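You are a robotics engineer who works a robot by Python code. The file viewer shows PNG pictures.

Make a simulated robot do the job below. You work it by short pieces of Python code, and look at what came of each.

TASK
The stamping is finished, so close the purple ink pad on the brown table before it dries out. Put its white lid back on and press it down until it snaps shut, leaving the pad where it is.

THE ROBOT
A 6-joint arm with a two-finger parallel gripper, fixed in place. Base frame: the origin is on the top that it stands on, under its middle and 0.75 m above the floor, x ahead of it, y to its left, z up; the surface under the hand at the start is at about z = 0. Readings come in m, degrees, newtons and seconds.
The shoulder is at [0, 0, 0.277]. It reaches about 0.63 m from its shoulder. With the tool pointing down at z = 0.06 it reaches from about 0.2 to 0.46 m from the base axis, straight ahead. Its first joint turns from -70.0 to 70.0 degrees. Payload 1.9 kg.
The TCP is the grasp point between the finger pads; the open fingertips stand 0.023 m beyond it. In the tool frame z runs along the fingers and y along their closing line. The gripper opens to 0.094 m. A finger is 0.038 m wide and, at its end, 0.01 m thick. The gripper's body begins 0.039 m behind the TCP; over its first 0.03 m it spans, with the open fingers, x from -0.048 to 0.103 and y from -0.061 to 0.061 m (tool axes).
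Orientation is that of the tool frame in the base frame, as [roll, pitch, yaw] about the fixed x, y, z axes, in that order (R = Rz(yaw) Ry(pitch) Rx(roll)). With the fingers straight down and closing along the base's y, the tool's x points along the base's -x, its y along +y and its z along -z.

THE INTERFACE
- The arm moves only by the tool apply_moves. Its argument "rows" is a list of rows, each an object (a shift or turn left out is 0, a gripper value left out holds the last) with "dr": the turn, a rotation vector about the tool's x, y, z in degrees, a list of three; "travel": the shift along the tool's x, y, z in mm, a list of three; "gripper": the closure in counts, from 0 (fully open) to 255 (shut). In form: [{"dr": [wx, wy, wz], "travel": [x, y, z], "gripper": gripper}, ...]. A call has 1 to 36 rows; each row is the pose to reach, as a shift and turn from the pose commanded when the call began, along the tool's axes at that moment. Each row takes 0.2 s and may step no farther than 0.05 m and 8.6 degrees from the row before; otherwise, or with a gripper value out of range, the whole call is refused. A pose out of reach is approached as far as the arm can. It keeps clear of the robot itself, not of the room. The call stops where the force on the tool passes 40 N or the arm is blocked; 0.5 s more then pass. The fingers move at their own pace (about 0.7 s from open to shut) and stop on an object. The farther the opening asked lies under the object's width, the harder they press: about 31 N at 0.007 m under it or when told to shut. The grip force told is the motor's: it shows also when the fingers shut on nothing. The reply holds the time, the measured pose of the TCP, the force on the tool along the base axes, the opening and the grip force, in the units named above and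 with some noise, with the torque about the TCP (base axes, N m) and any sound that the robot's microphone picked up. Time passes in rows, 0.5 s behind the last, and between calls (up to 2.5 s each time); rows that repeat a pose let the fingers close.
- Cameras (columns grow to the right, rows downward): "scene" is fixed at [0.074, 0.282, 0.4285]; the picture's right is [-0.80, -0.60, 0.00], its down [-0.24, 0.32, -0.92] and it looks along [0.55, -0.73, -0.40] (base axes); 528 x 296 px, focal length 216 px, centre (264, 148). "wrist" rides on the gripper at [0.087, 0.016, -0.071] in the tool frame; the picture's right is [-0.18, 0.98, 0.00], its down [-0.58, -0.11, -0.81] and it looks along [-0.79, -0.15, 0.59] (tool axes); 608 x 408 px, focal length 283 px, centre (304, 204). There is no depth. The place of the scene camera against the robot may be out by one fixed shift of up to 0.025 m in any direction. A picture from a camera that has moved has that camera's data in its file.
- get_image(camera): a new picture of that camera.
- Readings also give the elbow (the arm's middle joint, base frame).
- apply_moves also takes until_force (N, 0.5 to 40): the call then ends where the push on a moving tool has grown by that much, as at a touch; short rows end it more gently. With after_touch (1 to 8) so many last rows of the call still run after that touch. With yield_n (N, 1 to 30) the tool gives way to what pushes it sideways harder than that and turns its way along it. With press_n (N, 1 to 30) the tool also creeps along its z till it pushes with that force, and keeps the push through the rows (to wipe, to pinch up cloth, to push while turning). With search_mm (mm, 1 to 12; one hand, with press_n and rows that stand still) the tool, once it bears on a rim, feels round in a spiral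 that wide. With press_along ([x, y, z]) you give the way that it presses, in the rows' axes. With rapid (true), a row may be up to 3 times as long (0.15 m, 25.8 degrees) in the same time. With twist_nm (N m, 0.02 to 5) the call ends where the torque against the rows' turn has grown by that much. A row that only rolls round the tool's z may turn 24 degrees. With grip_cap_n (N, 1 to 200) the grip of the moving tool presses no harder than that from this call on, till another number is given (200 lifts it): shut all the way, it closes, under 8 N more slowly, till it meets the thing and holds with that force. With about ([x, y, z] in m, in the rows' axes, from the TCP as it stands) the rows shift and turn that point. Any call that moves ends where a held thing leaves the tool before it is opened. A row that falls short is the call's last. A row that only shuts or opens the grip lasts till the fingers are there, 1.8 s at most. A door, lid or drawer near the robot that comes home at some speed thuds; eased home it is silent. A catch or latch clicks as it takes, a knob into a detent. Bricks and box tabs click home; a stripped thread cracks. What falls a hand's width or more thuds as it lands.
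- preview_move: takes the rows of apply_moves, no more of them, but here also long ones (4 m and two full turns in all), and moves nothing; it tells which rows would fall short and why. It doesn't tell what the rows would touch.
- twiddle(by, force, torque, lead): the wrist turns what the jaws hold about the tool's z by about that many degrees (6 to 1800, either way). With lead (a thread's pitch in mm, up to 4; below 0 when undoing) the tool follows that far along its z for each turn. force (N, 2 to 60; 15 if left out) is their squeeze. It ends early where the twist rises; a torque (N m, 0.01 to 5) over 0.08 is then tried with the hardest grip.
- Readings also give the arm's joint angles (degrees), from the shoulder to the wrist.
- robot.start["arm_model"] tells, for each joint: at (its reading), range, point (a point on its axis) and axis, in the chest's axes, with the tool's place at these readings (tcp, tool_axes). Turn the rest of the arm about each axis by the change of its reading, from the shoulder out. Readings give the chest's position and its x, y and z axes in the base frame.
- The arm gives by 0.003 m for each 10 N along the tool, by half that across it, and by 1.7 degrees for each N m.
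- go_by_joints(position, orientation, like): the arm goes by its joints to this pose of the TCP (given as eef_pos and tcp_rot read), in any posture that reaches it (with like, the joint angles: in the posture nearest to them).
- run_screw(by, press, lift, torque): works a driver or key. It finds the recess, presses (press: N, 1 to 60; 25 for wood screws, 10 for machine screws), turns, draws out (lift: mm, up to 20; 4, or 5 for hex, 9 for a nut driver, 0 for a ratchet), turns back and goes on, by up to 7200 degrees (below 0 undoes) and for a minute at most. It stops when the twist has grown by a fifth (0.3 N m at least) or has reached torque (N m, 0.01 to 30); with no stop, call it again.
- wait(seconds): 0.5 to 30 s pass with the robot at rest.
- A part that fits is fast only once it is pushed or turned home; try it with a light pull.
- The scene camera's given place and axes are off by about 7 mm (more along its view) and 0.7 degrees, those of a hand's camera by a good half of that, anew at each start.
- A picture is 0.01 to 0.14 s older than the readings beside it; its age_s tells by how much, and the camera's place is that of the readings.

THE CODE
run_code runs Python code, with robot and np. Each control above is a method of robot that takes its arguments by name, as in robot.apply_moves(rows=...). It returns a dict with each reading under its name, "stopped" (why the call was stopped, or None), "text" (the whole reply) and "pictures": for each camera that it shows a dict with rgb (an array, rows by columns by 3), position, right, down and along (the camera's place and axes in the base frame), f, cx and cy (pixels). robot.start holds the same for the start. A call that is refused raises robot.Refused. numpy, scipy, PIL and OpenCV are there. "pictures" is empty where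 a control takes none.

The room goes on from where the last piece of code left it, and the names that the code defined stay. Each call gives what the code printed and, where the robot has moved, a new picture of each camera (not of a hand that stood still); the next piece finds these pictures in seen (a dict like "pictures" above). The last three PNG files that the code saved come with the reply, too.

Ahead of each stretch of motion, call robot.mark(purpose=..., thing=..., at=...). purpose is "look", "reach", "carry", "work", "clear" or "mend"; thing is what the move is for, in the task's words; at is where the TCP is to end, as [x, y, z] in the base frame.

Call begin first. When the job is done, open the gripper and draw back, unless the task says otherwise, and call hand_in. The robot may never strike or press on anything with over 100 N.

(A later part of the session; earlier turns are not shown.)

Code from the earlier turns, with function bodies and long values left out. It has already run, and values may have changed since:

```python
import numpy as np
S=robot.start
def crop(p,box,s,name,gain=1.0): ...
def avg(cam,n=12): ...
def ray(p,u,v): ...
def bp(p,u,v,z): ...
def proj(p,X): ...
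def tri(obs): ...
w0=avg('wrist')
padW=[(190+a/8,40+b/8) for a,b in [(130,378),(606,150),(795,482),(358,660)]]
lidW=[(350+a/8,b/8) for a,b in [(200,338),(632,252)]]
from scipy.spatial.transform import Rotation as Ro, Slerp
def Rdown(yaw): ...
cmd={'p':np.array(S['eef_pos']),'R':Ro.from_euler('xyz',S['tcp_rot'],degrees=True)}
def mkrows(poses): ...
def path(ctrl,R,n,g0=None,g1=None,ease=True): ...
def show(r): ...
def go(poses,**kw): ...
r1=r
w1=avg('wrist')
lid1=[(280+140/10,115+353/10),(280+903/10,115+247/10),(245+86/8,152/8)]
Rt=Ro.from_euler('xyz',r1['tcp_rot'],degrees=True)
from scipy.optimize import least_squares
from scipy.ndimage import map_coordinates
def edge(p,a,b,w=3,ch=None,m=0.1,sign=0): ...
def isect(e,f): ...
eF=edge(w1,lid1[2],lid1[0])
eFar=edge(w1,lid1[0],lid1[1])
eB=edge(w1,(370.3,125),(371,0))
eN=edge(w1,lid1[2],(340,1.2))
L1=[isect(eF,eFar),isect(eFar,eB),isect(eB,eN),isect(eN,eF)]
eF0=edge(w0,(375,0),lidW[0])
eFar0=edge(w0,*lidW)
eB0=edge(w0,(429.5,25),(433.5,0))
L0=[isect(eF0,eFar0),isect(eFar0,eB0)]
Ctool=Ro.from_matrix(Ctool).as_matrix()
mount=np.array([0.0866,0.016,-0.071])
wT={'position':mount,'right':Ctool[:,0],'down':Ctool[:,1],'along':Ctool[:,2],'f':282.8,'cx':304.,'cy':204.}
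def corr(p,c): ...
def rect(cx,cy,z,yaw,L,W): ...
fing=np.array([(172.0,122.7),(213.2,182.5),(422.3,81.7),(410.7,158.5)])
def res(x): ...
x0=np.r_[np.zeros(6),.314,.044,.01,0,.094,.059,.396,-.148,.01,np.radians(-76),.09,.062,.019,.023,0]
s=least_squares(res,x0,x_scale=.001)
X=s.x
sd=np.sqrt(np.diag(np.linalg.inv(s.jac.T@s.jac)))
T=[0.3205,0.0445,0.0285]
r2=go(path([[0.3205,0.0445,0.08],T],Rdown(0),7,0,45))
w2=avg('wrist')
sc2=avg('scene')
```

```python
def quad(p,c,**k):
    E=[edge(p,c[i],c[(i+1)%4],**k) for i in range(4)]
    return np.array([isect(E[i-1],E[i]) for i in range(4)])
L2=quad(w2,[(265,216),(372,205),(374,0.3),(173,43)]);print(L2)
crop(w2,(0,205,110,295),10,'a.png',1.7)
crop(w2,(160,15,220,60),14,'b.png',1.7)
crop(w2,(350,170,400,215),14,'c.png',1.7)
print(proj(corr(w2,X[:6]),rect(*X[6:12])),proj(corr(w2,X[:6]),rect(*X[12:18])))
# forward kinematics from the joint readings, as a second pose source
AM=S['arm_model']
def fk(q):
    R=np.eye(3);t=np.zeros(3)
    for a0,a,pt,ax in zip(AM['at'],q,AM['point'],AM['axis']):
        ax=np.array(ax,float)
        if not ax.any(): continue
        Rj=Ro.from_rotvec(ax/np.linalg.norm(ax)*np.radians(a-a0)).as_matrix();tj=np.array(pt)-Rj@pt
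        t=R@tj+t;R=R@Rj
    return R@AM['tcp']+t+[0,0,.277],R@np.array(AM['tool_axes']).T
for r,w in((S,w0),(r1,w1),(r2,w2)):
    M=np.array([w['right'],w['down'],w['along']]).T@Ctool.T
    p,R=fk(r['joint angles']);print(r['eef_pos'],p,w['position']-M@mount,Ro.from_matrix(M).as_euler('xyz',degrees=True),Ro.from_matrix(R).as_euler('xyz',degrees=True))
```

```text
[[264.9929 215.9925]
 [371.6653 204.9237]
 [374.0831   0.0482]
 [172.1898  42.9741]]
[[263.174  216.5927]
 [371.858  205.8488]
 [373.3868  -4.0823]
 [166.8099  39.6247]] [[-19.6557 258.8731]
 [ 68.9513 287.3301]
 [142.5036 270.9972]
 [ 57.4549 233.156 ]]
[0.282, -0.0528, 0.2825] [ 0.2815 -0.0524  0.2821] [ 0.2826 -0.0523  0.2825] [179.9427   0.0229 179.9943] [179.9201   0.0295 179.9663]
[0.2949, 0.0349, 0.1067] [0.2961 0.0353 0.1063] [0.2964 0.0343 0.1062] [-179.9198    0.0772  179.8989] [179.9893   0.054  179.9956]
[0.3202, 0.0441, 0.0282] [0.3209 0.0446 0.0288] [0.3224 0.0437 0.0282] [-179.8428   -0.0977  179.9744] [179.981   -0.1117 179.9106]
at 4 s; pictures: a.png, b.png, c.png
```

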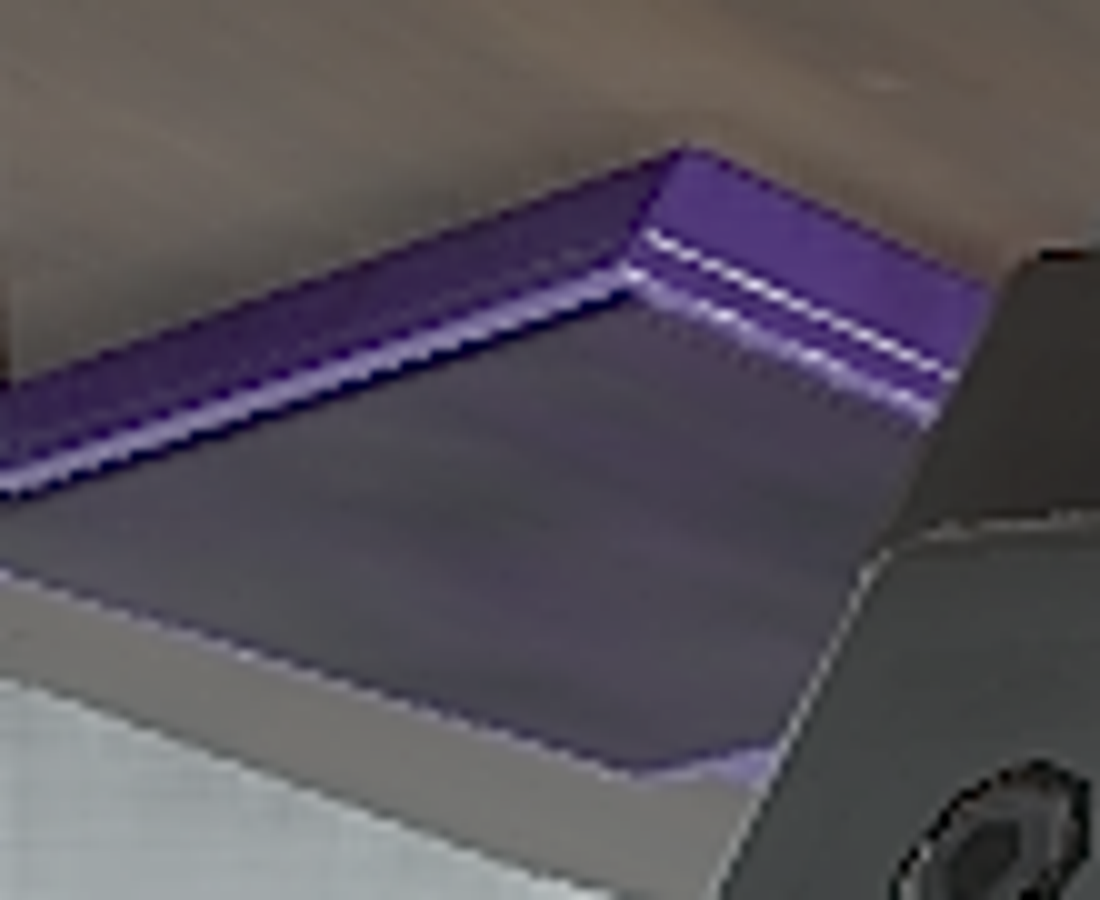

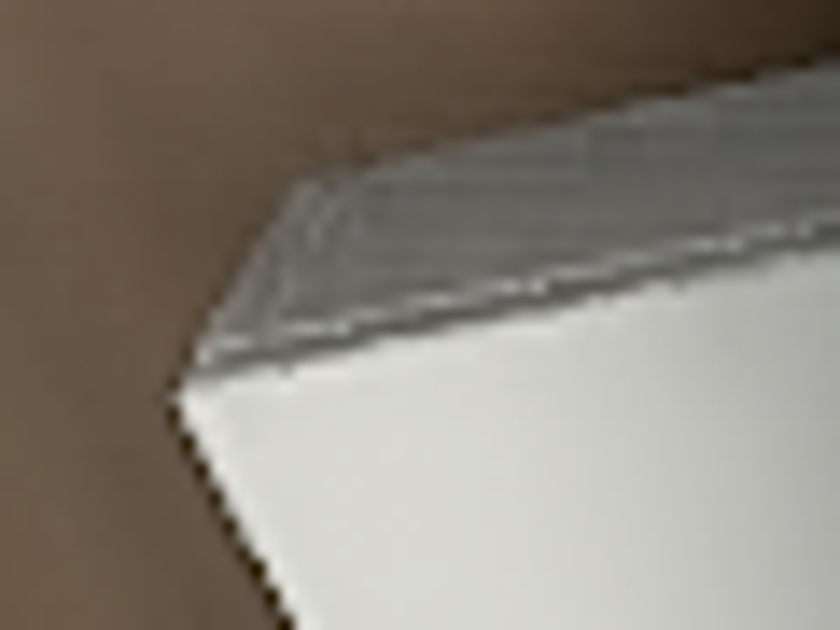

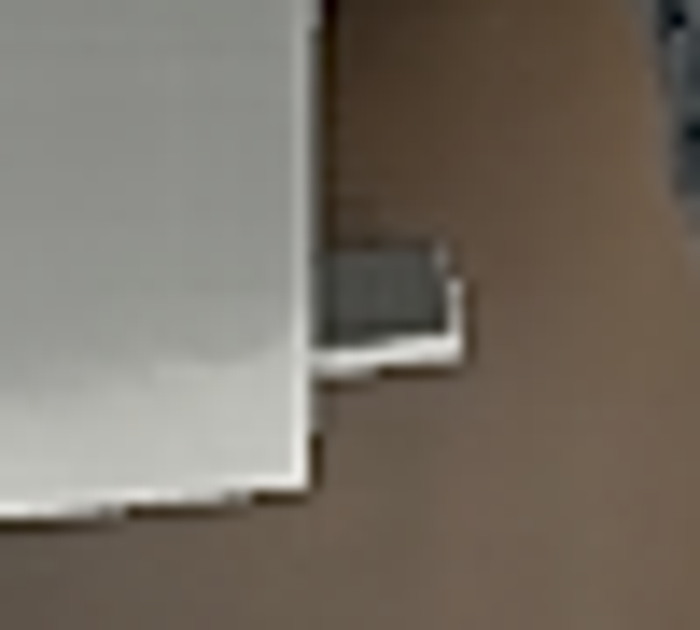

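```python
def camat(p,R,c,d=np.zeros(6)):
    R=Ro.from_rotvec(d[3:]).as_matrix()@R
    M=R@Ctool@Ro.from_rotvec(c[3:6]).as_matrix()
    return {'position':p+d[:3]+R@(mount+c[:3]),'right':M[:,0],'down':M[:,1],'along':M[:,2],'f':282.8,'cx':304.,'cy':204.}
poses=[fk(AM['at']),fk(r1['joint angles']),fk(r2['joint angles'])]
fing2=np.array([(130+179/3,359/3),(130+292/3,545/3),(130+810/3,254/3),(130+786/3,478/3)])
def low(P,z): P=P.copy();P[...,2]=z;return P
def res2(x):
    c=x[:6];lid=rect(*x[6:12]);pad=rect(*x[12:18]);fw,fz,zt=x[18:21];D=x[21:].reshape(-1,6)
    a,b,e=[camat(*poses[i],c,D[i]) for i in range(3)];t=camat(np.zeros(3),np.eye(3),c)
    F=lambda h:np.array([[fw,-h,fz],[-fw,-h,fz],[fw,h,fz],[-fw,h,fz]])
    return np.concatenate([(proj(a,lid[:2])-L0).ravel()/.4,(proj(b,lid)-L1).ravel()/.4,(proj(e,lid)-L2).ravel()/.4,
      (proj(b,low(lid[3],zt))-[245+98/8,95/8])/.6,(proj(e,low(lid[3],zt))-[160+300/14,15+180/14])/.6,
      (proj(a,pad[[2,1]])-padW[2:]).ravel()/.7,
      (proj(a,low(pad[[0,3]],zt))-[(190+143/8,40+346/8),(190+606/8,40+121/8)]).ravel()/.7,
      (proj(b,low(pad[0],zt))-[65+188/12,160+310/12])/.7,
      (proj(e,low(pad[3],zt))-[68.8,205+14.3])/.6,(proj(e,pad[3])-[64.0,205+23.0])/.6,
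      (proj(t,F(.04715))-fing).ravel()/.8,(proj(t,F(.0789/2))-fing2).ravel()/.8,c[:3]/.005,c[3:]/.006,[(fw-.019)/.0005,(fz-.023)/.0007,zt/.002],
      (D[:,:3]/.0004).ravel(),(D[:,3:]/.0012).ravel()])
s=least_squares(res2,np.r_[X,np.zeros(18)],x_scale=.001);X2=s.x;sd=np.sqrt(np.diag(np.linalg.inv(s.jac.T@s.jac)))
print(X2[:6],X2[6:12],X2[12:18],X2[18:21],np.degrees(X2[[9,15]]));print(sd[:21]);print(s.fun.round(1))
```

```text
[-0.008   0.0013  0.0025 -0.0038 -0.0035 -0.0029] [ 0.321   0.0453  0.0093 -0.0012  0.094   0.0589] [ 0.405  -0.1496  0.0056 -1.3281  0.0894  0.0637] [ 0.0185  0.0228 -0.0008] [ -0.0666 -76.0959]
[0.0003 0.0003 0.0007 0.0025 0.0027 0.0018 0.0006 0.0003 0.0009 0.003
 0.0005 0.0003 0.0011 0.0009 0.001  0.0068 0.0009 0.0009 0.0002 0.0007
 0.0009]
[-0.1  0.1 -0.2  0.4 -0.3 -0.   0.4 -0.  -0.6  0.4  0.3 -0.   0.1 -0.
  0.9 -0.3 -0.1  0.4 -0.  -0.3  0.8 -1.2 -0.7  0.2 -0.3 -0.2  1.  -0.3
 -0.2  0.1 -0.1 -0.1 -0.6  0.2  0.4  0.2 -0.1  0.1 -0.3 -0.1  0.   0.5
  0.3 -0.5 -0.5 -0.7  0.2 -0.1  0.6 -0.8 -0.8  0.5  0.7  1.1 -1.6  0.3
  0.5 -0.6 -0.6 -0.5 -0.9 -0.2 -0.4  0.3 -0.2 -0.  -0.5  0.1 -0.3  0.2
  0.1  0.4 -0.1 -0.2 -0.2 -0.1  0.1 -0.4 -0.1  0.1  0.5]
at 4 s; pictures: none, as the robot has not moved
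```

```python
T=[0.3206,0.0452,0.0272]
robot.mark(purpose='reach',thing='white lid',at=T)
r3=go([(T,Rdown(0),60),(T,Rdown(0),255)],grip_cap_n=18)
print(r3['text'])
w3=avg('wrist')
crop(w3,(130,0,480,230),3,'c.png',1.4)
```

```text
{'stopped': None, 'time_s': 5.6, 'eef_pos': [0.3222, 0.0453, 0.0272], 'tcp_rot': [-180.0, -0.2, -180.0], 'force': [0.0, -0.5, 0.7], 'wrist_torque': [0.02, -0.01, 0.04], 'grip_width': 0.0584, 'grip_force': 18.3, 'joint angles': [-8.0, 61.6, 0.0, 100.1, -5.3, 21.3, 2.6]}
time_s: 5.6
eef_pos: [0.3222, 0.0453, 0.0272]
tcp_rot: [-180.0, -0.2, -180.0]
force: [0.0, -0.5, 0.7]
wrist_torque: [0.02, -0.01, 0.04]
grip_width: 0.0584
grip_force: 18.3
joint angles: [-8.0, 61.6, 0.0, 100.1, -5.3, 21.3, 2.6]
elbow: [0.2362, 0.0349, 0.376]
joints allow a turn about the tool's z of: [170.0, -170.0]
chest position: [-0.0006, -0.0002, 0.2767]
chest axes: [[1.0, 0.0, 0.0], [0.0, 1.0, 0.0], [0.0, 0.0, 1.0]]
at 6 s; pictures: scene, wrist, c.png
```

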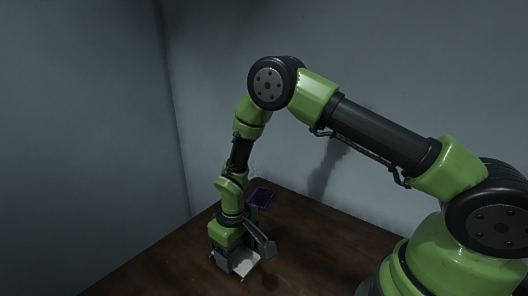

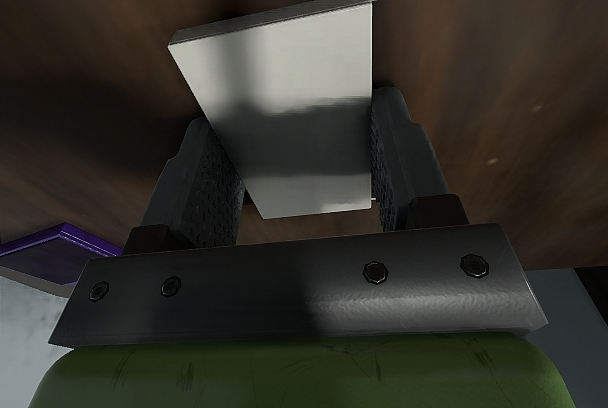

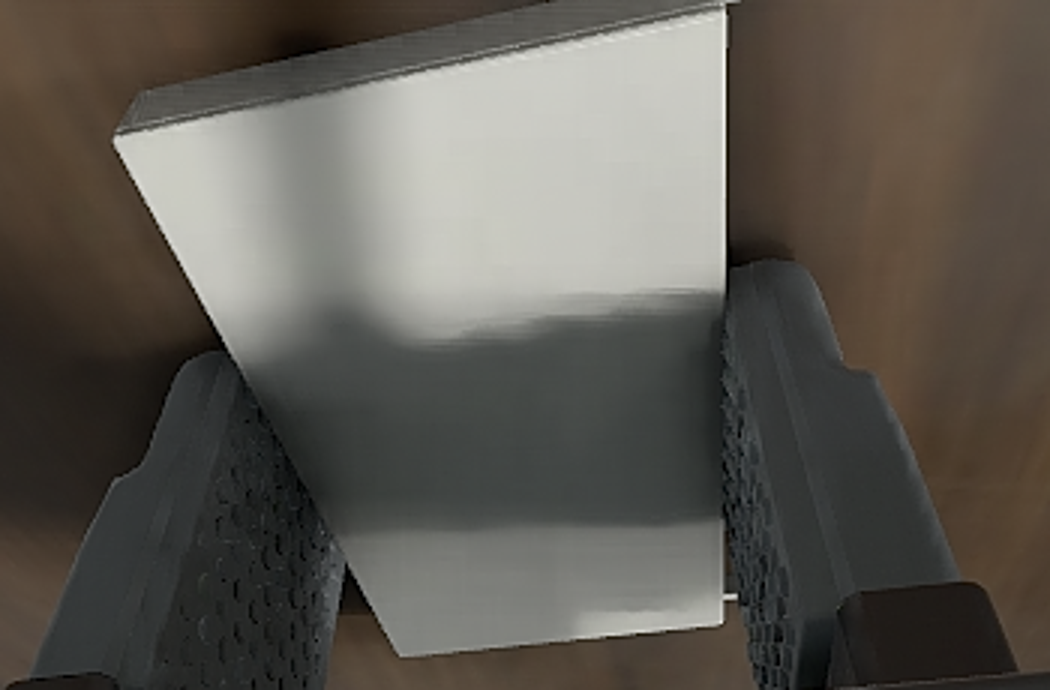

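```python
import cv2
L3=quad(w3,[(263.3,219.3),(371,208),(372.3,2),(167.5,45)]);print(L3)
def inhand(Lq,c,L=0.094,W=0.0589):
    t=camat(np.zeros(3),np.eye(3),c)
    B=np.array([[-L/2,-W/2,0],[-L/2,W/2,0],[L/2,W/2,0],[L/2,-W/2,0]])
    s=least_squares(lambda x:(proj(t,Ro.from_rotvec(x[3:]).apply(B)+x[:3])-Lq).ravel(),[0,0,.018,0,0,0],x_scale=.001)
    return s.x[:3],np.degrees(s.x[3:]),s.fun.round(2)
print(inhand(L2,X2[:6]));print(inhand(L3,X2[:6]))
mask=np.ones((408,608),np.uint8)
cv2.fillPoly(mask,[np.array([(167,45),(177,30),(315,0),(378,0),(373,88),(400,87),(425,125),(450,192),(505,222),(550,322),(608,408),(0,408),(48,340),(90,258),(130,228),(168,158),(190,120),(204,116)])],0)
mask[0]=mask[-1]=0;mask[:,0]=mask[:,-1]=0
dist=cv2.distanceTransform(mask,cv2.DIST_L2,3)
pad=rect(*X2[12:18]);pp=np.concatenate([np.linspace(pad[i],pad[(i+1)%4],6) for i in range(4)])
A=cmd['p'][:2];B=X2[12:14];n=np.array([-(B-A)[1],(B-A)[0]]);n/=np.linalg.norm(n);out=[]
for f in np.arange(.3,1.01,.1):
 for off in np.arange(-.07,.071,.01):
  for z in(.06,.08,.1):
   for yaw in range(-76,1,4):
    p=np.r_[A+f*(B-A)+off*n,z];uv=proj(camat(p,Rdown(yaw).as_matrix(),X2[:6]),pp)
    if (uv<0).any() or (uv>=[608,408]).any(): continue
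    m=dist[uv[:,1].astype(int),uv[:,0].astype(int)].min()
    if m>3: out.append((abs(off)*10+abs(yaw/-76-f)+z*3,f,off,z,yaw,m,*p[:2]))
for o in sorted(out)[:15]:print(np.array(o))
```

```text
[[263.4801 219.2472]
 [371.3989 208.2714]
 [372.1822   2.7112]
 [166.7831  46.0737]]
(array([-0.0001,  0.0006,  0.0197]), array([ 0.14  , -0.1481,  0.055 ]), array([-0.1 ,  0.11,  0.22, -0.15, -0.04,  0.14, -0.03, -0.13]))
(array([ 0.0003, -0.0001,  0.0173]), array([-0.167 , -0.093 , -0.1112]), array([-0.07, -0.02,  0.04,  0.01, -0.  , -0.01,  0.02,  0.02]))
[ 1.0474  0.3     0.05    0.1    -4.      5.4772  0.3918  0.0067]
[ 1.0947  0.3     0.06    0.1    -8.      8.7565  0.401   0.0106]
[  1.1421   0.3      0.07     0.1    -12.      13.2787   0.4102   0.0146]
[  1.1821   0.4      0.07     0.08   -12.       4.775    0.4186  -0.0049]
[ 1.1947  0.4     0.06    0.1    -8.      4.6486  0.4094 -0.0088]
[  1.2421   0.4      0.07     0.1    -12.      10.5401   0.4186  -0.0049]
[  1.2821   0.5      0.07     0.08   -12.       5.0629   0.427   -0.0243]
at 6 s; pictures: none, as the robot has not moved
```

```python
yawp=np.degrees(X2[15]);ax=np.array([np.cos(X2[15]),np.sin(X2[15]),0]);by=np.array([-ax[1],ax[0],0])
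goal=np.r_[X2[12:14],0]+by*(-X2[17]/2-0.0023+0.0589/2);print(goal,yawp)
for dz,dx,dy in((.046,0,0),(.05,-.005,0),(.055,-.01,0),(.06,-.01,0),(.07,-.015,-.01),(.08,-.02,-.03)):
    c=camat(goal+[0,0,dz]+dx*ax+dy*by,Rdown(yawp).as_matrix(),X2[:6])
    print(dz,dx,dy,proj(c,low(pad,-.0008)).round().tolist(),proj(c,low(pad,.009)).round().tolist())
```

```text
[ 0.4005 -0.1507  0.    ] -76.09589021080846
0.046 0 0 [[270.0, 176.0], [377.0, 163.0], [382.0, -28.0], [201.0, 13.0]] [[269.0, 189.0], [380.0, 176.0], [388.0, -18.0], [194.0, 25.0]]
0.05 -0.005 0 [[273.0, 177.0], [376.0, 164.0], [380.0, -14.0], [209.0, 23.0]] [[272.0, 189.0], [378.0, 176.0], [385.0, -3.0], [204.0, 35.0]]
0.055 -0.01 0 [[275.0, 176.0], [374.0, 164.0], [378.0, -3.0], [217.0, 31.0]] [[275.0, 188.0], [377.0, 175.0], [382.0, 8.0], [213.0, 43.0]]
0.06 -0.01 0 [[276.0, 171.0], [373.0, 158.0], [376.0, -8.0], [219.0, 26.0]] [[275.0, 182.0], [376.0, 169.0], [380.0, 2.0], [215.0, 37.0]]
0.07 -0.015 -0.01 [[293.0, 163.0], [387.0, 151.0], [397.0, -8.0], [249.0, 24.0]] [[292.0, 173.0], [389.0, 161.0], [401.0, 2.0], [246.0, 34.0]]
0.08 -0.02 -0.03 [[322.0, 154.0], [414.0, 142.0], [439.0, -13.0], [296.0, 17.0]] [[322.0, 164.0], [417.0, 152.0], [445.0, -4.0], [295.0, 27.0]]
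at 6 s; pictures: none, as the robot has not moved
```

```python
T=goal+[0,0,.075]-.035*ax-.042*by
robot.mark(purpose='carry',thing='white lid',at=T.tolist())
p0=cmd['p'].copy()
P=path([p0+[0,0,.06],[0.325,-0.085,0.09],T],Rdown(yawp),14)
ys=np.r_[0,0.02,np.linspace(0.08,0.96,11),1]*yawp
P=[(p[0],Rdown(y)) for p,y in zip(P,ys)]
r4=go(P)
w4=avg('wrist');sc4=avg('scene')
crop(w4,(300,0,520,170),5,'c.png',1.6)
L4=quad(w4,L3);print(inhand(L4,X2[:6]))
```

```text
{'stopped': None, 'time_s': 9.0, 'eef_pos': [0.3497, -0.1266, 0.0732], 'tcp_rot': [179.7, 0.2, 103.8], 'force': [0.0, 0.6, 0.2], 'wrist_torque': [-0.01, -0.04, -0.03], 'grip_width': 0.0583, 'grip_force': 18.1, 'joint angles': [19.9, 58.6, 0.0, 85.4, -10.8, 41.4, 45.6]}
(array([ 0.0006, -0.    ,  0.0173]), array([ 0.0329, -0.2221, -0.2136]), array([-0.18,  0.03,  0.22, -0.09, -0.03,  0.07,  0.01, -0.04]))
at 9 s; pictures: scene, wrist, c.png
```

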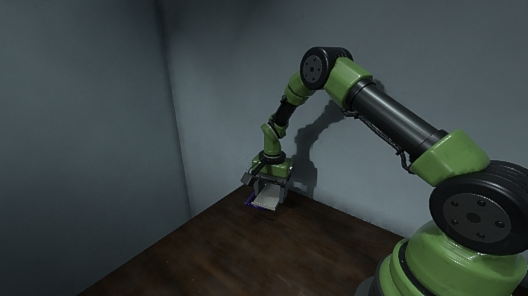

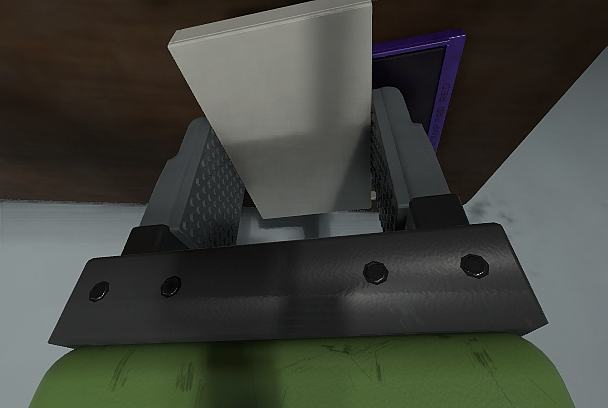

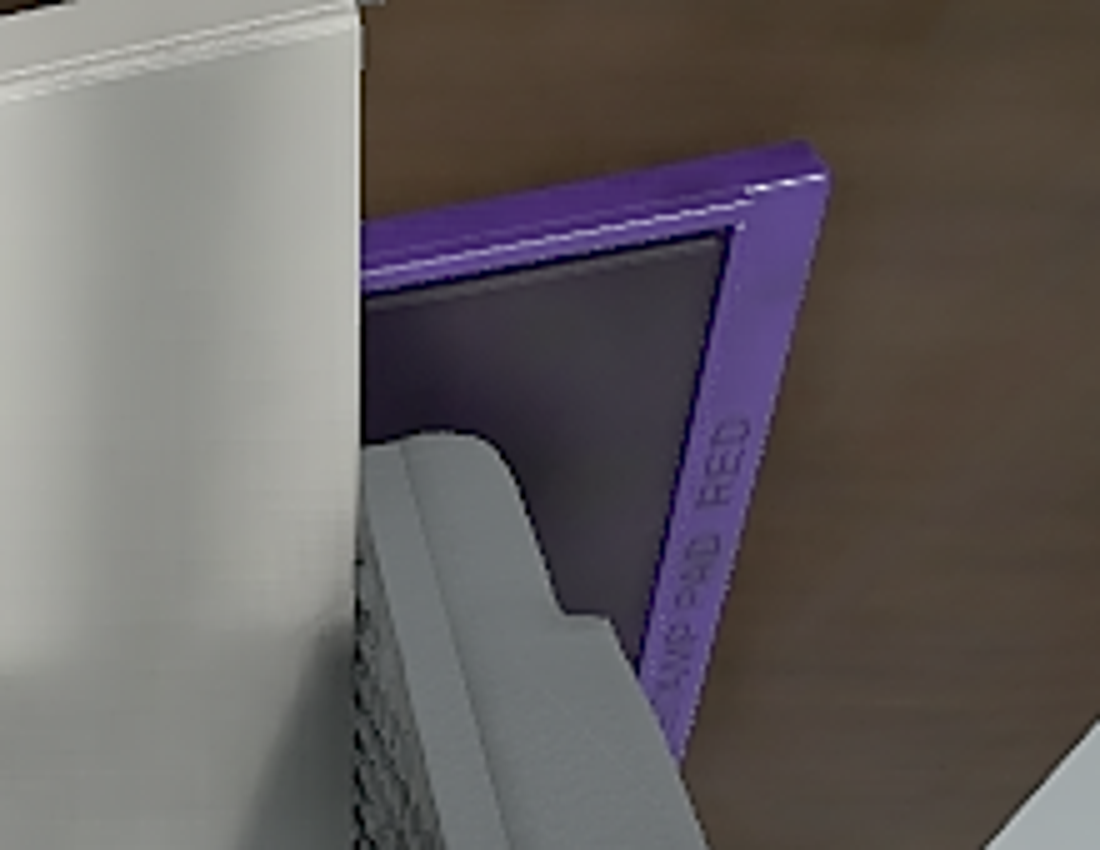

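```python
PUR=[0,-1,1]
eBk=edge(w4,(465.8,35.5),(436.6,152),ch=[0,0,1],m=.05);eNb=edge(w4,(373,44.2),(461,28.3),ch=[0,0,1],m=.05,w=2.5)
print(eBk,eNb)
e2f=edge(w2,(1,243.6),(68.8,219.3),ch=PUR,w=2.5);e2s=edge(w2,(68.8,219.3),(99,234.3),ch=[0,0,1],w=2.5);print(e2f,e2s)
poses=[fk(AM['at']),fk(r1['joint angles']),fk(r2['joint angles']),fk(r4['joint angles'])]
def posinfo(r,w):
    M=np.array([w['right'],w['down'],w['along']]).T@Ctool.T
    p,R=fk(r['joint angles']);print('cmd',cmd['p'],'eef',r['eef_pos'],'fk',p,'cam',w['position']-M@mount,Ro.from_matrix(M).as_euler('xyz',degrees=True),Ro.from_matrix(R).as_euler('xyz',degrees=True))
posinfo(r4,w4)
def ld(cam,A,B,pts):
    a,b=proj(cam,A),proj(cam,B);t=(b-a)/np.linalg.norm(b-a);return (np.array(pts)-a)@[-t[1],t[0]]
def res3(x):
    c=x[:6];pad=rect(*x[12:18]);zt=x[20];D=x[21:].reshape(-1,6);pb=low(pad,zt)
    g=camat(*poses[3],c,D[3]);e=camat(*poses[2],c,D[2])
    return np.concatenate([res2(x),ld(g,pad[1],pad[2],eBk)/.4,ld(g,pb[2],pb[3],eNb)/.4,(proj(g,pad[2])-[465.8,35.2])/.6,(proj(g,pb[2])-[461.4,28.2])/.6,
        ld(e,pb[0],pb[3],e2f)/.5,ld(e,pb[2],pb[3],e2s)/.5])
s=least_squares(res3,np.r_[X2,np.zeros(6)],x_scale=.001);X3=s.x;sd=np.sqrt(np.diag(np.linalg.inv(s.jac.T@s.jac)))
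print(X3[:6],X3[6:12],X3[12:18],X3[18:21],np.degrees(X3[[9,15]]));print(sd[:21]);print(s.fun.round(1))
cams=[camat(*poses[i],X3[:6],X3[21+6*i:27+6*i]) for i in range(4)]
ax=np.array([np.cos(X3[15]),np.sin(X3[15]),0]);by=np.array([-ax[1],ax[0],0]);pc=np.r_[X3[12:14],0]
loc=lambda P:np.array([(P-pc)@ax,(P-pc)@by,P[2]])
for z in(.007,.008,.009):
    print(z,'rim back near',loc(bp(cams[3],449.6,40.8,z)),'rim front near',loc(bp(cams[2],62.0,231.5,z)))
print('ear',bp(cams[2],350+462/14,170+362/14,.004),bp(cams[2],350+445/14,170+240/14,X3[20]),rect(*X3[6:12]))
crop(w4,(425,20,475,60),20,'a.png',1.7)
```

```text
[[464.9697  41.4828]
 [437.9498 146.1474]] [[377.4596  43.7349]
 [456.5224  28.6653]]
[[  7.7947 241.2111]
 [ 62.0999 221.9531]] [[ 71.3839 221.678 ]
 [ 95.7457 233.2716]]
cmd [ 0.3513 -0.1268  0.075 ] eef [0.3497, -0.1266, 0.0732] fk [ 0.3499 -0.1269  0.074 ] cam [ 0.3516 -0.1263  0.0742] [179.8932   0.2367 103.8258] [179.7401   0.2398 103.8784]
[-0.0081  0.0016  0.0024 -0.0025 -0.0059 -0.003 ] [ 0.3208  0.0451  0.0093 -0.003   0.0939  0.0589] [ 0.4042 -0.1504  0.0059 -1.3311  0.0887  0.0628] [ 0.0186  0.0229 -0.0008] [ -0.1711 -76.2654]
[0.0003 0.0003 0.0007 0.0021 0.0024 0.0017 0.0005 0.0003 0.0009 0.0028
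 0.0005 0.0003 0.0006 0.0007 0.0009 0.0039 0.0008 0.0006 0.0002 0.0007
 0.0009]
[ 0.1  0.1  0.3  0.4 -0.5 -0.1  0.5  0.  -0.6  0.5  0.2 -0.1 -0.1 -0.1
  1.  -0.2 -0.2  0.4  0.1 -0.5  0.7 -1.1 -0.6  0.3 -1.2 -0.3  0.5 -0.8
 -0.   0.2 -0.5  0.5 -0.5  0.1 -0.1  0.6 -1.   1.1 -0.   0.   0.3  0.6
  0.1 -0.6 -0.4 -0.6  0.4  0.1  0.8 -0.7 -1.   0.5  0.7  1.2 -1.6  0.3
  0.5 -0.4 -1.  -0.5 -0.9 -0.2 -0.4  0.3 -0.2  0.2 -0.5 -0.1 -0.3 -0.1
 -0.4  0.3  0.3  0.8 -0.2 -0.1 -0.3 -0.3 -0.1  0.1 -0.4 -0.1  0.1  0.4
  0.2  0.   0.   0.6  0.7  0.4  0.7  1.2 -1.1  0.4 -0.4 -0.4 -0.2 -1.2
 -0.7]
0.007 rim back near [-0.0435  0.0241  0.007 ] rim front near [-0.0423 -0.0305  0.007 ]
0.008 rim back near [-0.044   0.0237  0.008 ] rim front near [-0.0445 -0.0313  0.008 ]
0.009 rim back near [-0.0446  0.0233  0.009 ] rim front near [-0.0468 -0.0321  0.009 ]
ear [0.3681 0.0809 0.004 ] [ 0.3665  0.0809 -0.0008] [[0.3677 0.0155 0.0093]
 [0.3678 0.0744 0.0093]
 [0.2739 0.0747 0.0093]
 [0.2738 0.0157 0.0093]]
at 9 s; pictures: a.png
```

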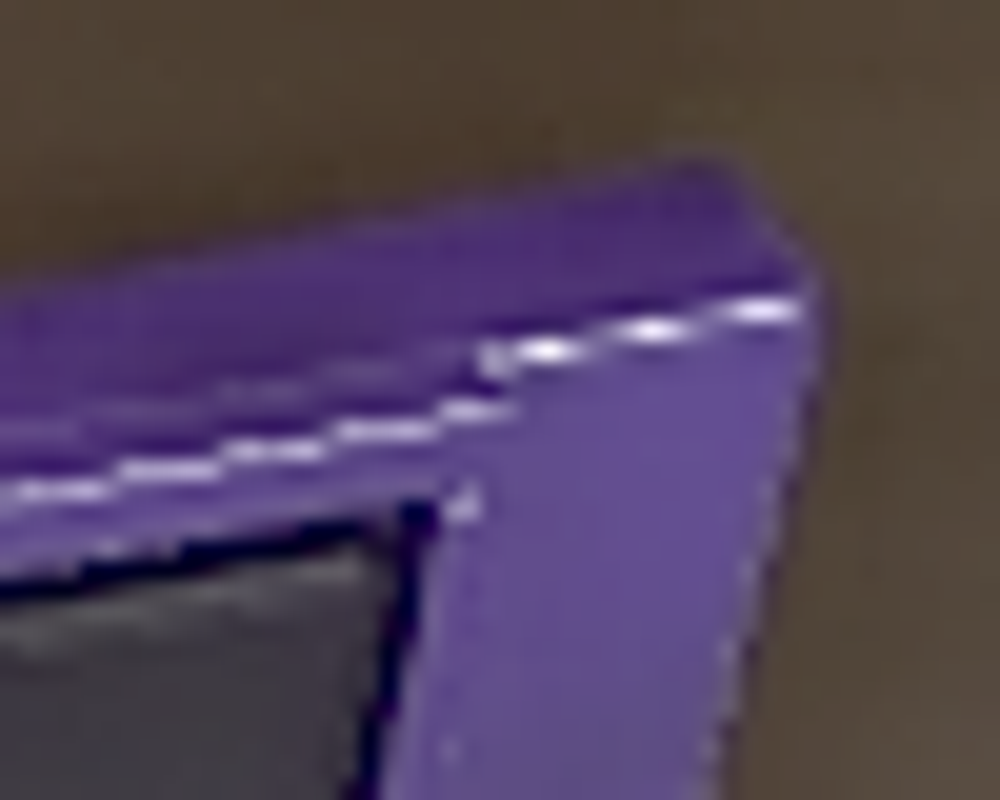

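```python
yawp=np.degrees(X3[15]);print(inhand(L3,X3[:6]))
goal=pc-0.0046*by
T=goal+[0,0,.046]+.0008*ax
robot.mark(purpose='carry',thing='white lid',at=T.tolist())
r5=go(path([T+[0,0,.016]],Rdown(yawp),7))
w5=avg('wrist');sc5=avg('scene');posinfo(r5,w5)
crop(w5,(155,0,315,60),7,'a.png',1.8)
crop(sc5,(225,160,305,225),12,'b.png',1.8)
c5=camat(*fk(r5['joint angles']),X3[:6]);pad=rect(*X3[12:18])
print(proj(c5,low(pad,X3[20])),proj(c5,low(pad,.008)))
```

```text
(array([ 0.0003, -0.0001,  0.0173]), array([-0.0981, -0.0075, -0.007 ]), array([-0.07, -0.02,  0.04,  0.01, -0.  , -0.01,  0.02,  0.02]))
{'stopped': None, 'time_s': 11.0, 'eef_pos': [0.3991, -0.1517, 0.063], 'tcp_rot': [179.8, 0.2, 104.0], 'force': [0.4, 0.4, -0.1], 'wrist_torque': [-0.01, 0.02, -0.01], 'grip_width': 0.0583, 'grip_force': 17.8, 'joint angles': [20.7, 71.8, 0.0, 56.2, -16.3, 60.4, 39.2]}
cmd [ 0.3999 -0.1523  0.062 ] eef [0.3991, -0.1517, 0.063] fk [ 0.4001 -0.1514  0.0619] cam [ 0.4018 -0.1526  0.0619] [179.8071   0.2878 103.8567] [179.7403   0.2439 103.9133]
[[271.3699 157.3854]
 [370.8737 143.6646]
 [371.9482 -40.7405]
 [209.1229  -2.8763]] [[270.4303 167.3863]
 [372.9509 153.7981]
 [375.6001 -33.0473]
 [204.5261   5.9858]]
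at 11 s; pictures: scene, wrist, a.png, b.png
```

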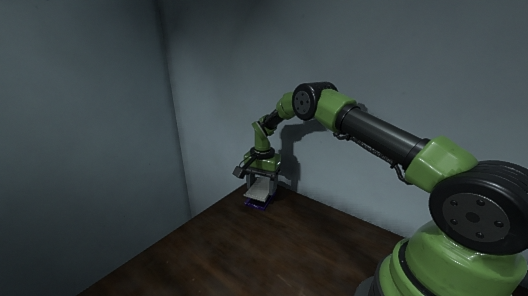

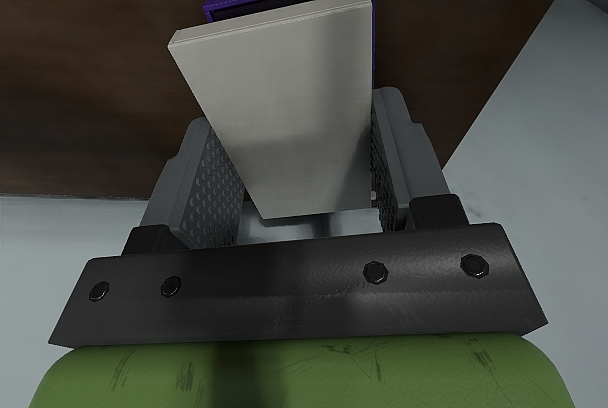

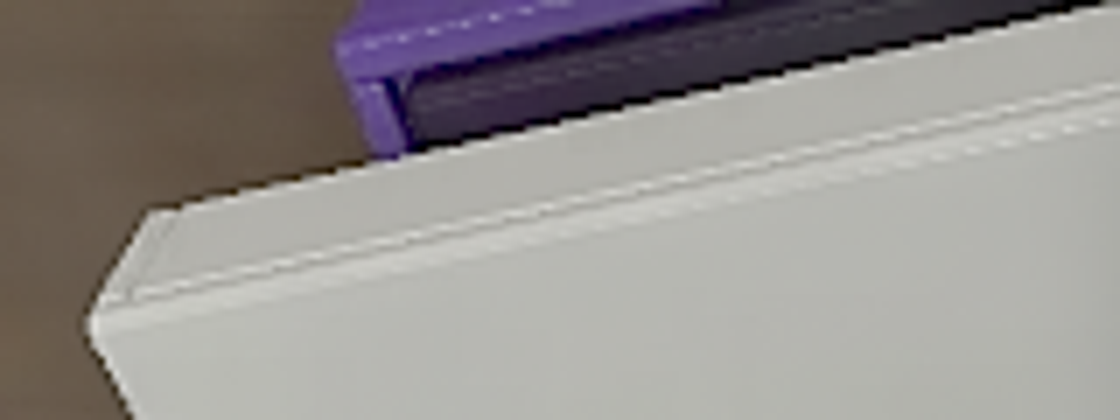

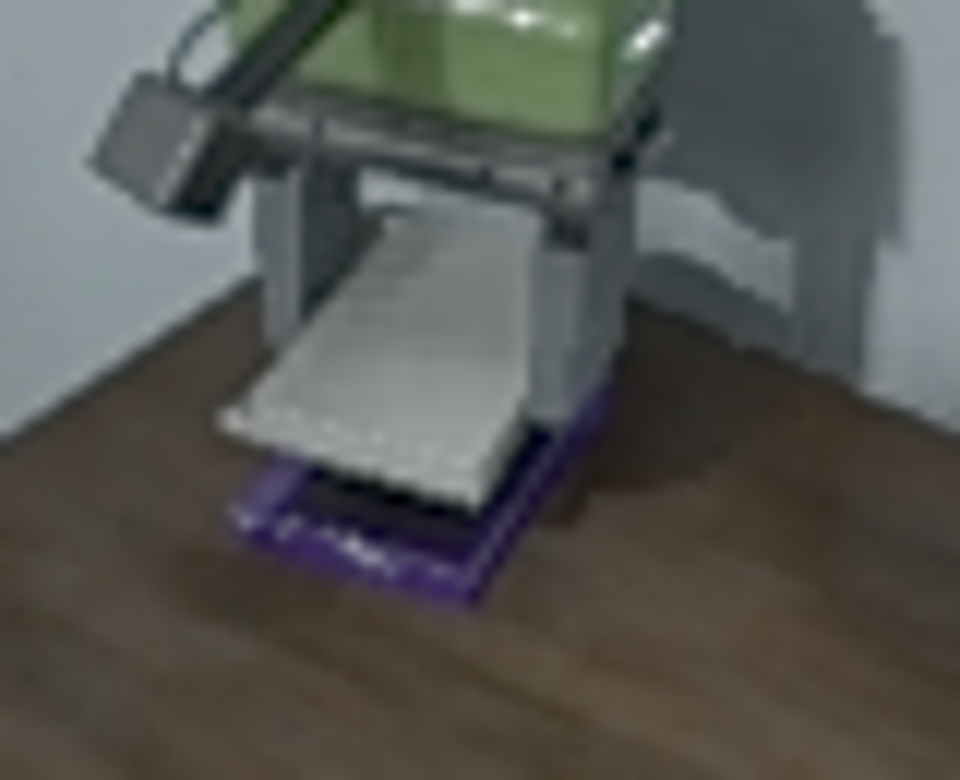

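```python
crop(w5,(195,0,265,30),16,'a.png',1.8)
crop(w5,(355,0,395,95),10,'b.png',1.8)
print(w5['rgb'][20:80:10,370:380,2].round())
eB5=edge(w5,(375.3,5),(374.6,85),ch=[0,-1,1],w=1.5,sign=1,m=.03);print(eB5)
t=camat(np.zeros(3),np.eye(3),X3[:6])
print('corner',loc(bp(c5,202.9,7.3,.008)),'near edge',loc(bp(c5,155+560/7,0.4,.008)),'front',loc(bp(c5,155+370/7,160/7,.008)))
print('back',[loc(bp(c5,*q,.0059)) for q in eB5],X3[16:18]/2)
p,R=fk(r5['joint angles']);B=np.array([[-.047,-.02945,0],[-.047,.02945,0],[.047,.02945,0],[.047,-.02945,0]])+[.0003,-.0001,.0274]
print([loc(p+R@b) for b in B])
print(inhand(quad(w5,L3),X3[:6]))
```

```text
[[109. 152.  49.  71.  60.  26.  17.  17.  16.  17.]
 [108. 151.  46.  64.  65.  23.  17.  16.  16.  16.]
 [108. 150.  44.  58.  69.  19.  15.  14.  14.  14.]
 [110. 150.  43.  57.  62.  14.  12.  13.  14.  14.]
 [108. 156.  42.  60.  35.  15.  12.  12.  12.  13.]
 [113. 140.  31.  51.  15.  11.  10.  10.  10.  11.]]
[[375.1968   7.3993]
 [374.2999  82.5972]]
corner [-0.0441 -0.0322  0.008 ] near edge [-0.044  -0.0195  0.008 ] front [-0.0388 -0.0327  0.008 ]
back [array([-0.0313,  0.0318,  0.0059]), array([-0.    ,  0.0319,  0.0059])] [0.0444 0.0314]
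[array([ 0.0469, -0.0335,  0.0345]), array([0.0467, 0.0254, 0.0348]), array([-0.0473,  0.0251,  0.0344]), array([-0.0471, -0.0338,  0.0341])]
(array([ 0.0007, -0.0001,  0.0172]), array([ 0.0406, -0.072 , -0.0241]), array([-0.48, -0.1 ,  0.35, -0.01, -0.03, -0.04,  0.09,  0.11]))
at 11 s; pictures: a.png, b.png
```

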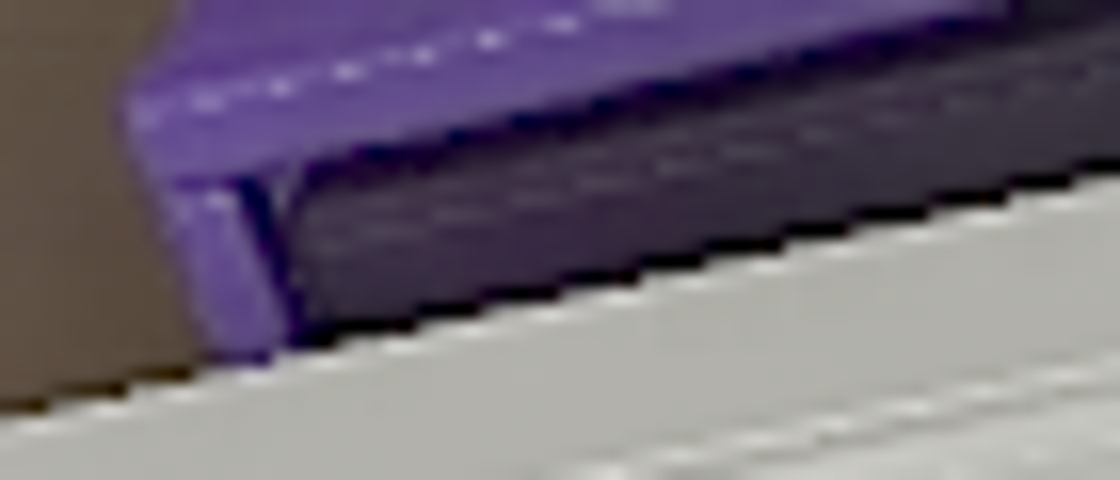

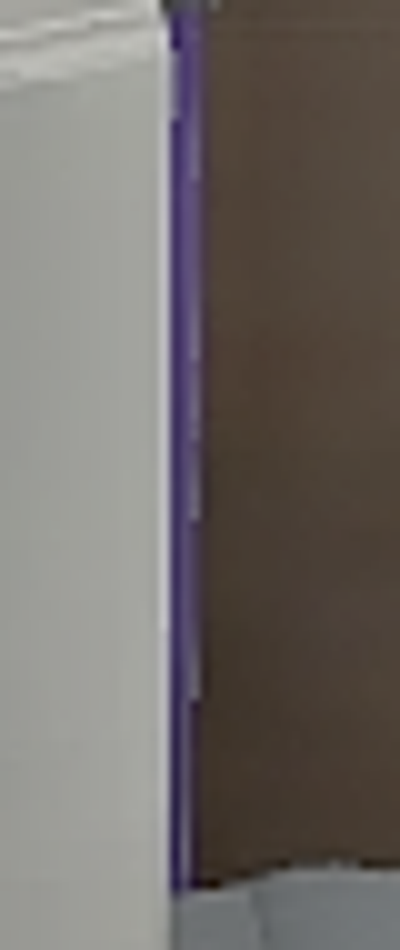

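```python
Rp=Ro.from_euler('xyz',[180.2,-0.22,180+yawp],degrees=True)
T=cmd['p']+.0009*ax-.0009*by;T[2]=.0405
robot.mark(purpose='carry',thing='white lid',at=T.tolist())
r6=go(path([T],Rp,4))
w6=avg('wrist');sc6=avg('scene');posinfo(r6,w6)
crop(w6,(160,0,320,60),7,'a.png',1.8)
crop(sc6,(235,175,290,220),18,'b.png',1.8)
crop(w6,(355,0,395,95),10,'c.png',1.8)
c6=camat(*fk(r6['joint angles']),X3[:6])
print(proj(c6,low(pad,X3[20])),proj(c6,low(pad,.008)))
```

```text
{'stopped': None, 'time_s': 12.2, 'eef_pos': [0.3987, -0.1523, 0.04], 'tcp_rot': [-180.0, -0.2, 103.9], 'force': [0.1, -0.2, 0.0], 'wrist_torque': [0.03, -0.03, -0.01], 'grip_width': 0.0583, 'grip_force': 17.5, 'joint angles': [21.1, 75.8, 0.0, 53.5, -15.7, 59.5, 38.9]}
cmd [ 0.3993 -0.1534  0.0405] eef [0.3987, -0.1523, 0.04] fk [ 0.3987 -0.1533  0.0402] cam [ 0.3995 -0.1529  0.0409] [-179.8352   -0.2571  103.8904] [-179.9509   -0.2763  103.8874]
[[271.7445 181.9645]
 [380.22   168.8768]
 [388.4263 -26.1589]
 [201.1347  15.3785]] [[270.6171 193.5379]
 [382.7222 180.7242]
 [393.5654 -16.5623]
 [195.1607  26.3325]]
at 12 s; pictures: scene, wrist, a.png, b.png, c.png
```

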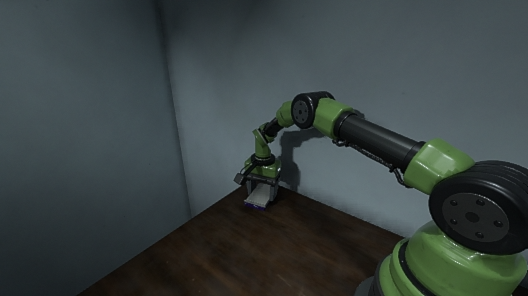

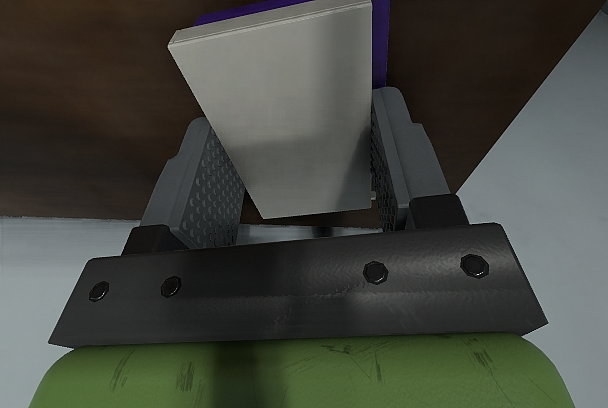

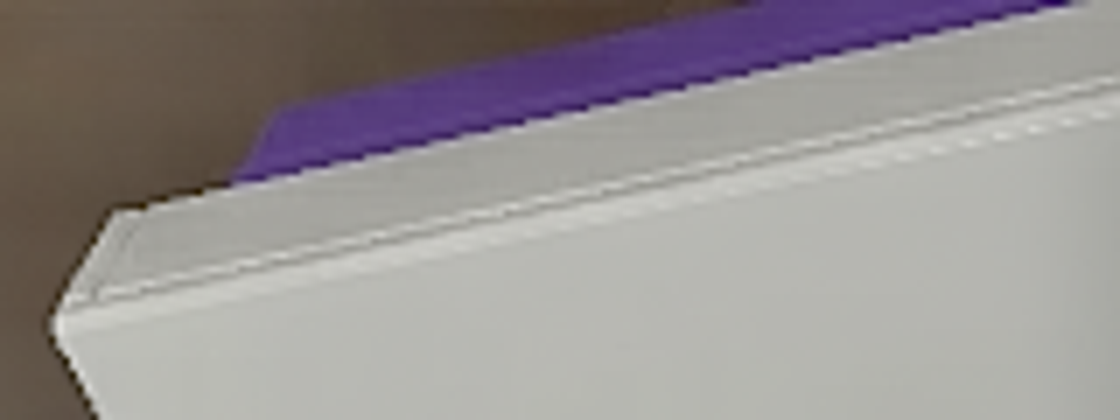

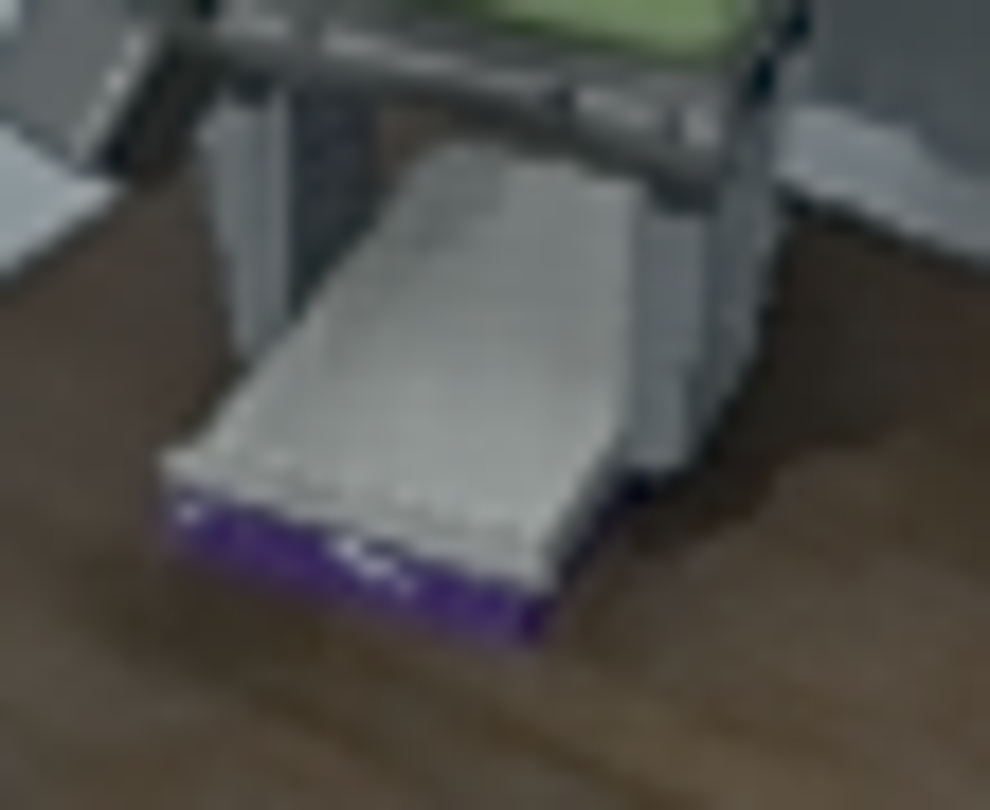

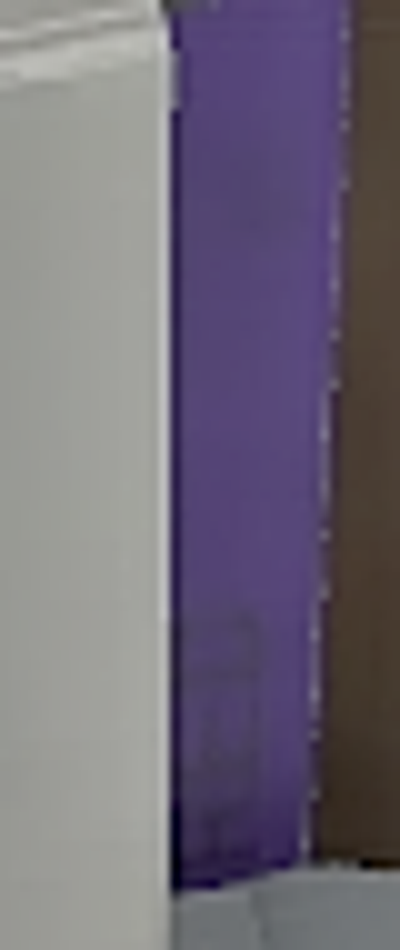

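```python
eB6=edge(w6,(390.2,2),(386.2,85),ch=[0,0,1],w=2,m=.03);eN6=edge(w6,(200,15),(268,.5),ch=[0,0,1],w=2,m=.05);print(eB6,eN6)
print('corner',loc(bp(c6,160+275/7,106/7,X3[20])),'near',[loc(bp(c6,*q,X3[20])) for q in eN6])
print('back',[loc(bp(c6,*q,.0059)) for q in eB6])
p,R=fk(r6['joint angles']);print([loc(p+R@b) for b in B]);print('skirt corner',loc(bp(c6,160+112/7,212/7,p[2]-.0274)))
poses=poses[:4]+[fk(r5['joint angles']),fk(r6['joint angles'])]
def res4(x):
    zr=x[-1];x=x[:-1]
    c=x[:6];pad=rect(*x[12:18]);D=x[21:].reshape(-1,6);pb=low(pad,x[20]);pt=low(pad,zr)
    C=[camat(*poses[i],c,D[i]) for i in range(6)]
    return np.concatenate([res3(x),ld(C[4],pad[1],pad[2],eB5)/.4,ld(C[5],pad[1],pad[2],eB6)/.4,ld(C[5],pb[2],pb[3],eN6)/.4,
      (proj(C[5],pb[3])-[199.3,15.1])/.5,(proj(C[4],pt[3])-[202.9,7.0])/.5,ld(C[4],pt[2],pt[3],[(235,.2)])/.5,ld(C[3],pt[2],pt[3],[(449.6,40.4),(373,55.2)])/.5,
      (proj(C[2],pt[3])-[62.2,231.2])/.6,(proj(C[1],pt[0])-[65+122/12,160+403/12])/.6,(proj(C[0],pt[[0,3]])-padW[:2]).ravel()/.6])
s=least_squares(res4,np.r_[X3,np.zeros(12),.008],x_scale=.001);X4=s.x
print(X4[:6],X4[6:12],X4[12:18],X4[18:21],X4[-1],np.degrees(X4[[9,15]]),np.abs(s.fun).max())
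d=X4[21:-1].reshape(-1,6)[5];Rr=Ro.from_rotvec(d[3:]).as_matrix()@R
print('pad rim in tool',(low(rect(*X4[12:18]),X4[-1])-p-d[:3])@Rr);print('lid in tool',inhand(L3,X4[:6],*X4[10:12]),X4[10:12]/2)
```

```text
[[390.1184   4.4919]
 [386.0718  82.498 ]] [[203.4942  14.7168]
 [264.5972   1.2117]]
corner [-0.0445 -0.032  -0.0008] near [array([-0.0444, -0.0305, -0.0008]), array([-0.0444, -0.0086, -0.0008])]
back [array([-0.0383,  0.0311,  0.0059]), array([-0.0119,  0.031 ,  0.0059])]
[array([ 0.0481, -0.0355,  0.0126]), array([0.048 , 0.0234, 0.0126]), array([-0.046 ,  0.0232,  0.013 ]), array([-0.0459, -0.0357,  0.0131])]
skirt corner [-0.0459 -0.0358  0.0128]
[-0.008   0.0018  0.0023 -0.0025 -0.0072 -0.0026] [ 0.3207  0.0449  0.0094 -0.0046  0.0939  0.0589] [ 0.404  -0.1506  0.0061 -1.3323  0.0893  0.0633] [ 0.0186  0.0229 -0.0006] 0.008508087958951766 [ -0.2618 -76.3351] 1.6088279950371074
pad rim in tool [[-0.0434 -0.0262  0.0318]
 [-0.0437  0.037   0.0317]
 [ 0.0456  0.0374  0.0322]
 [ 0.0459 -0.0259  0.0322]]
lid in tool (array([ 0.0004, -0.0001,  0.0172]), array([-0.0875, -0.0474,  0.0607]), array([-0.12, -0.03,  0.09,  0.  , -0.01, -0.01,  0.02,  0.03])) [0.047  0.0295]
at 12 s; pictures: none, as the robot has not moved
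```

```python
Rp2=Rp*Ro.from_rotvec([0,0,.15],degrees=True)
T=cmd['p']+Rp.apply([.0007,.001,0])
robot.mark(purpose='carry',thing='white lid',at=[T[0],T[1],.028])
r7=go([(np.r_[T[:2],z],Rp2) for z in(.039,.0375,.036,.0345,.033,.0315,.030,.029,.028)],until_force=5)
print(r7['text'])
w7=avg('wrist');sc7=avg('scene');posinfo(r7,w7)
crop(w7,(150,0,410,110),4,'a.png',1.8)
crop(sc7,(235,175,290,220),18,'b.png',1.8)
print(inhand(quad(w7,L3),X4[:6]))
```

```text
{'stopped': None, 'time_s': 14.3, 'eef_pos': [0.4011, -0.1528, 0.0307], 'tcp_rot': [179.8, -0.2, 103.5], 'force': [-1.4, 0.3, 4.4], 'wrist_torque': [-0.01, -0.13, -0.02], 'grip_width': 0.0583, 'grip_force': 17.9, 'joint angles': [20.9, 77.7, 0.0, 52.0, -15.4, 58.7, 39.7]}
time_s: 14.3
eef_pos: [0.4011, -0.1528, 0.0307]
tcp_rot: [179.8, -0.2, 103.5]
force: [-1.4, 0.3, 4.4]
wrist_torque: [-0.01, -0.13, -0.02]
grip_width: 0.0583
grip_force: 17.9
joint angles: [20.9, 77.7, 0.0, 52.0, -15.4, 58.7, 39.7]
elbow: [0.2397, -0.0908, 0.3088]
joints allow a turn about the tool's z of: [130.0, -210.0]
chest position: [-0.0006, -0.0002, 0.2767]
chest axes: [[1.0, 0.0, 0.0], [0.0, 1.0, 0.0], [0.0, 0.0, 1.0]]
cmd [ 0.4001 -0.1525  0.028 ] eef [0.4011, -0.1528, 0.0307] fk [ 0.4004 -0.1522  0.0305] cam [ 0.4009 -0.152   0.0309] [179.9285  -0.1738 103.3344] [179.809   -0.1587 103.4954]
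(array([ 0.0007, -0.    ,  0.0171]), array([-0.1976, -0.08  , -0.0857]), array([-0.07, -0.02,  0.05, -0.  , -0.  , -0.01,  0.01,  0.02]))
at 14 s; pictures: scene, wrist, a.png, b.png
```

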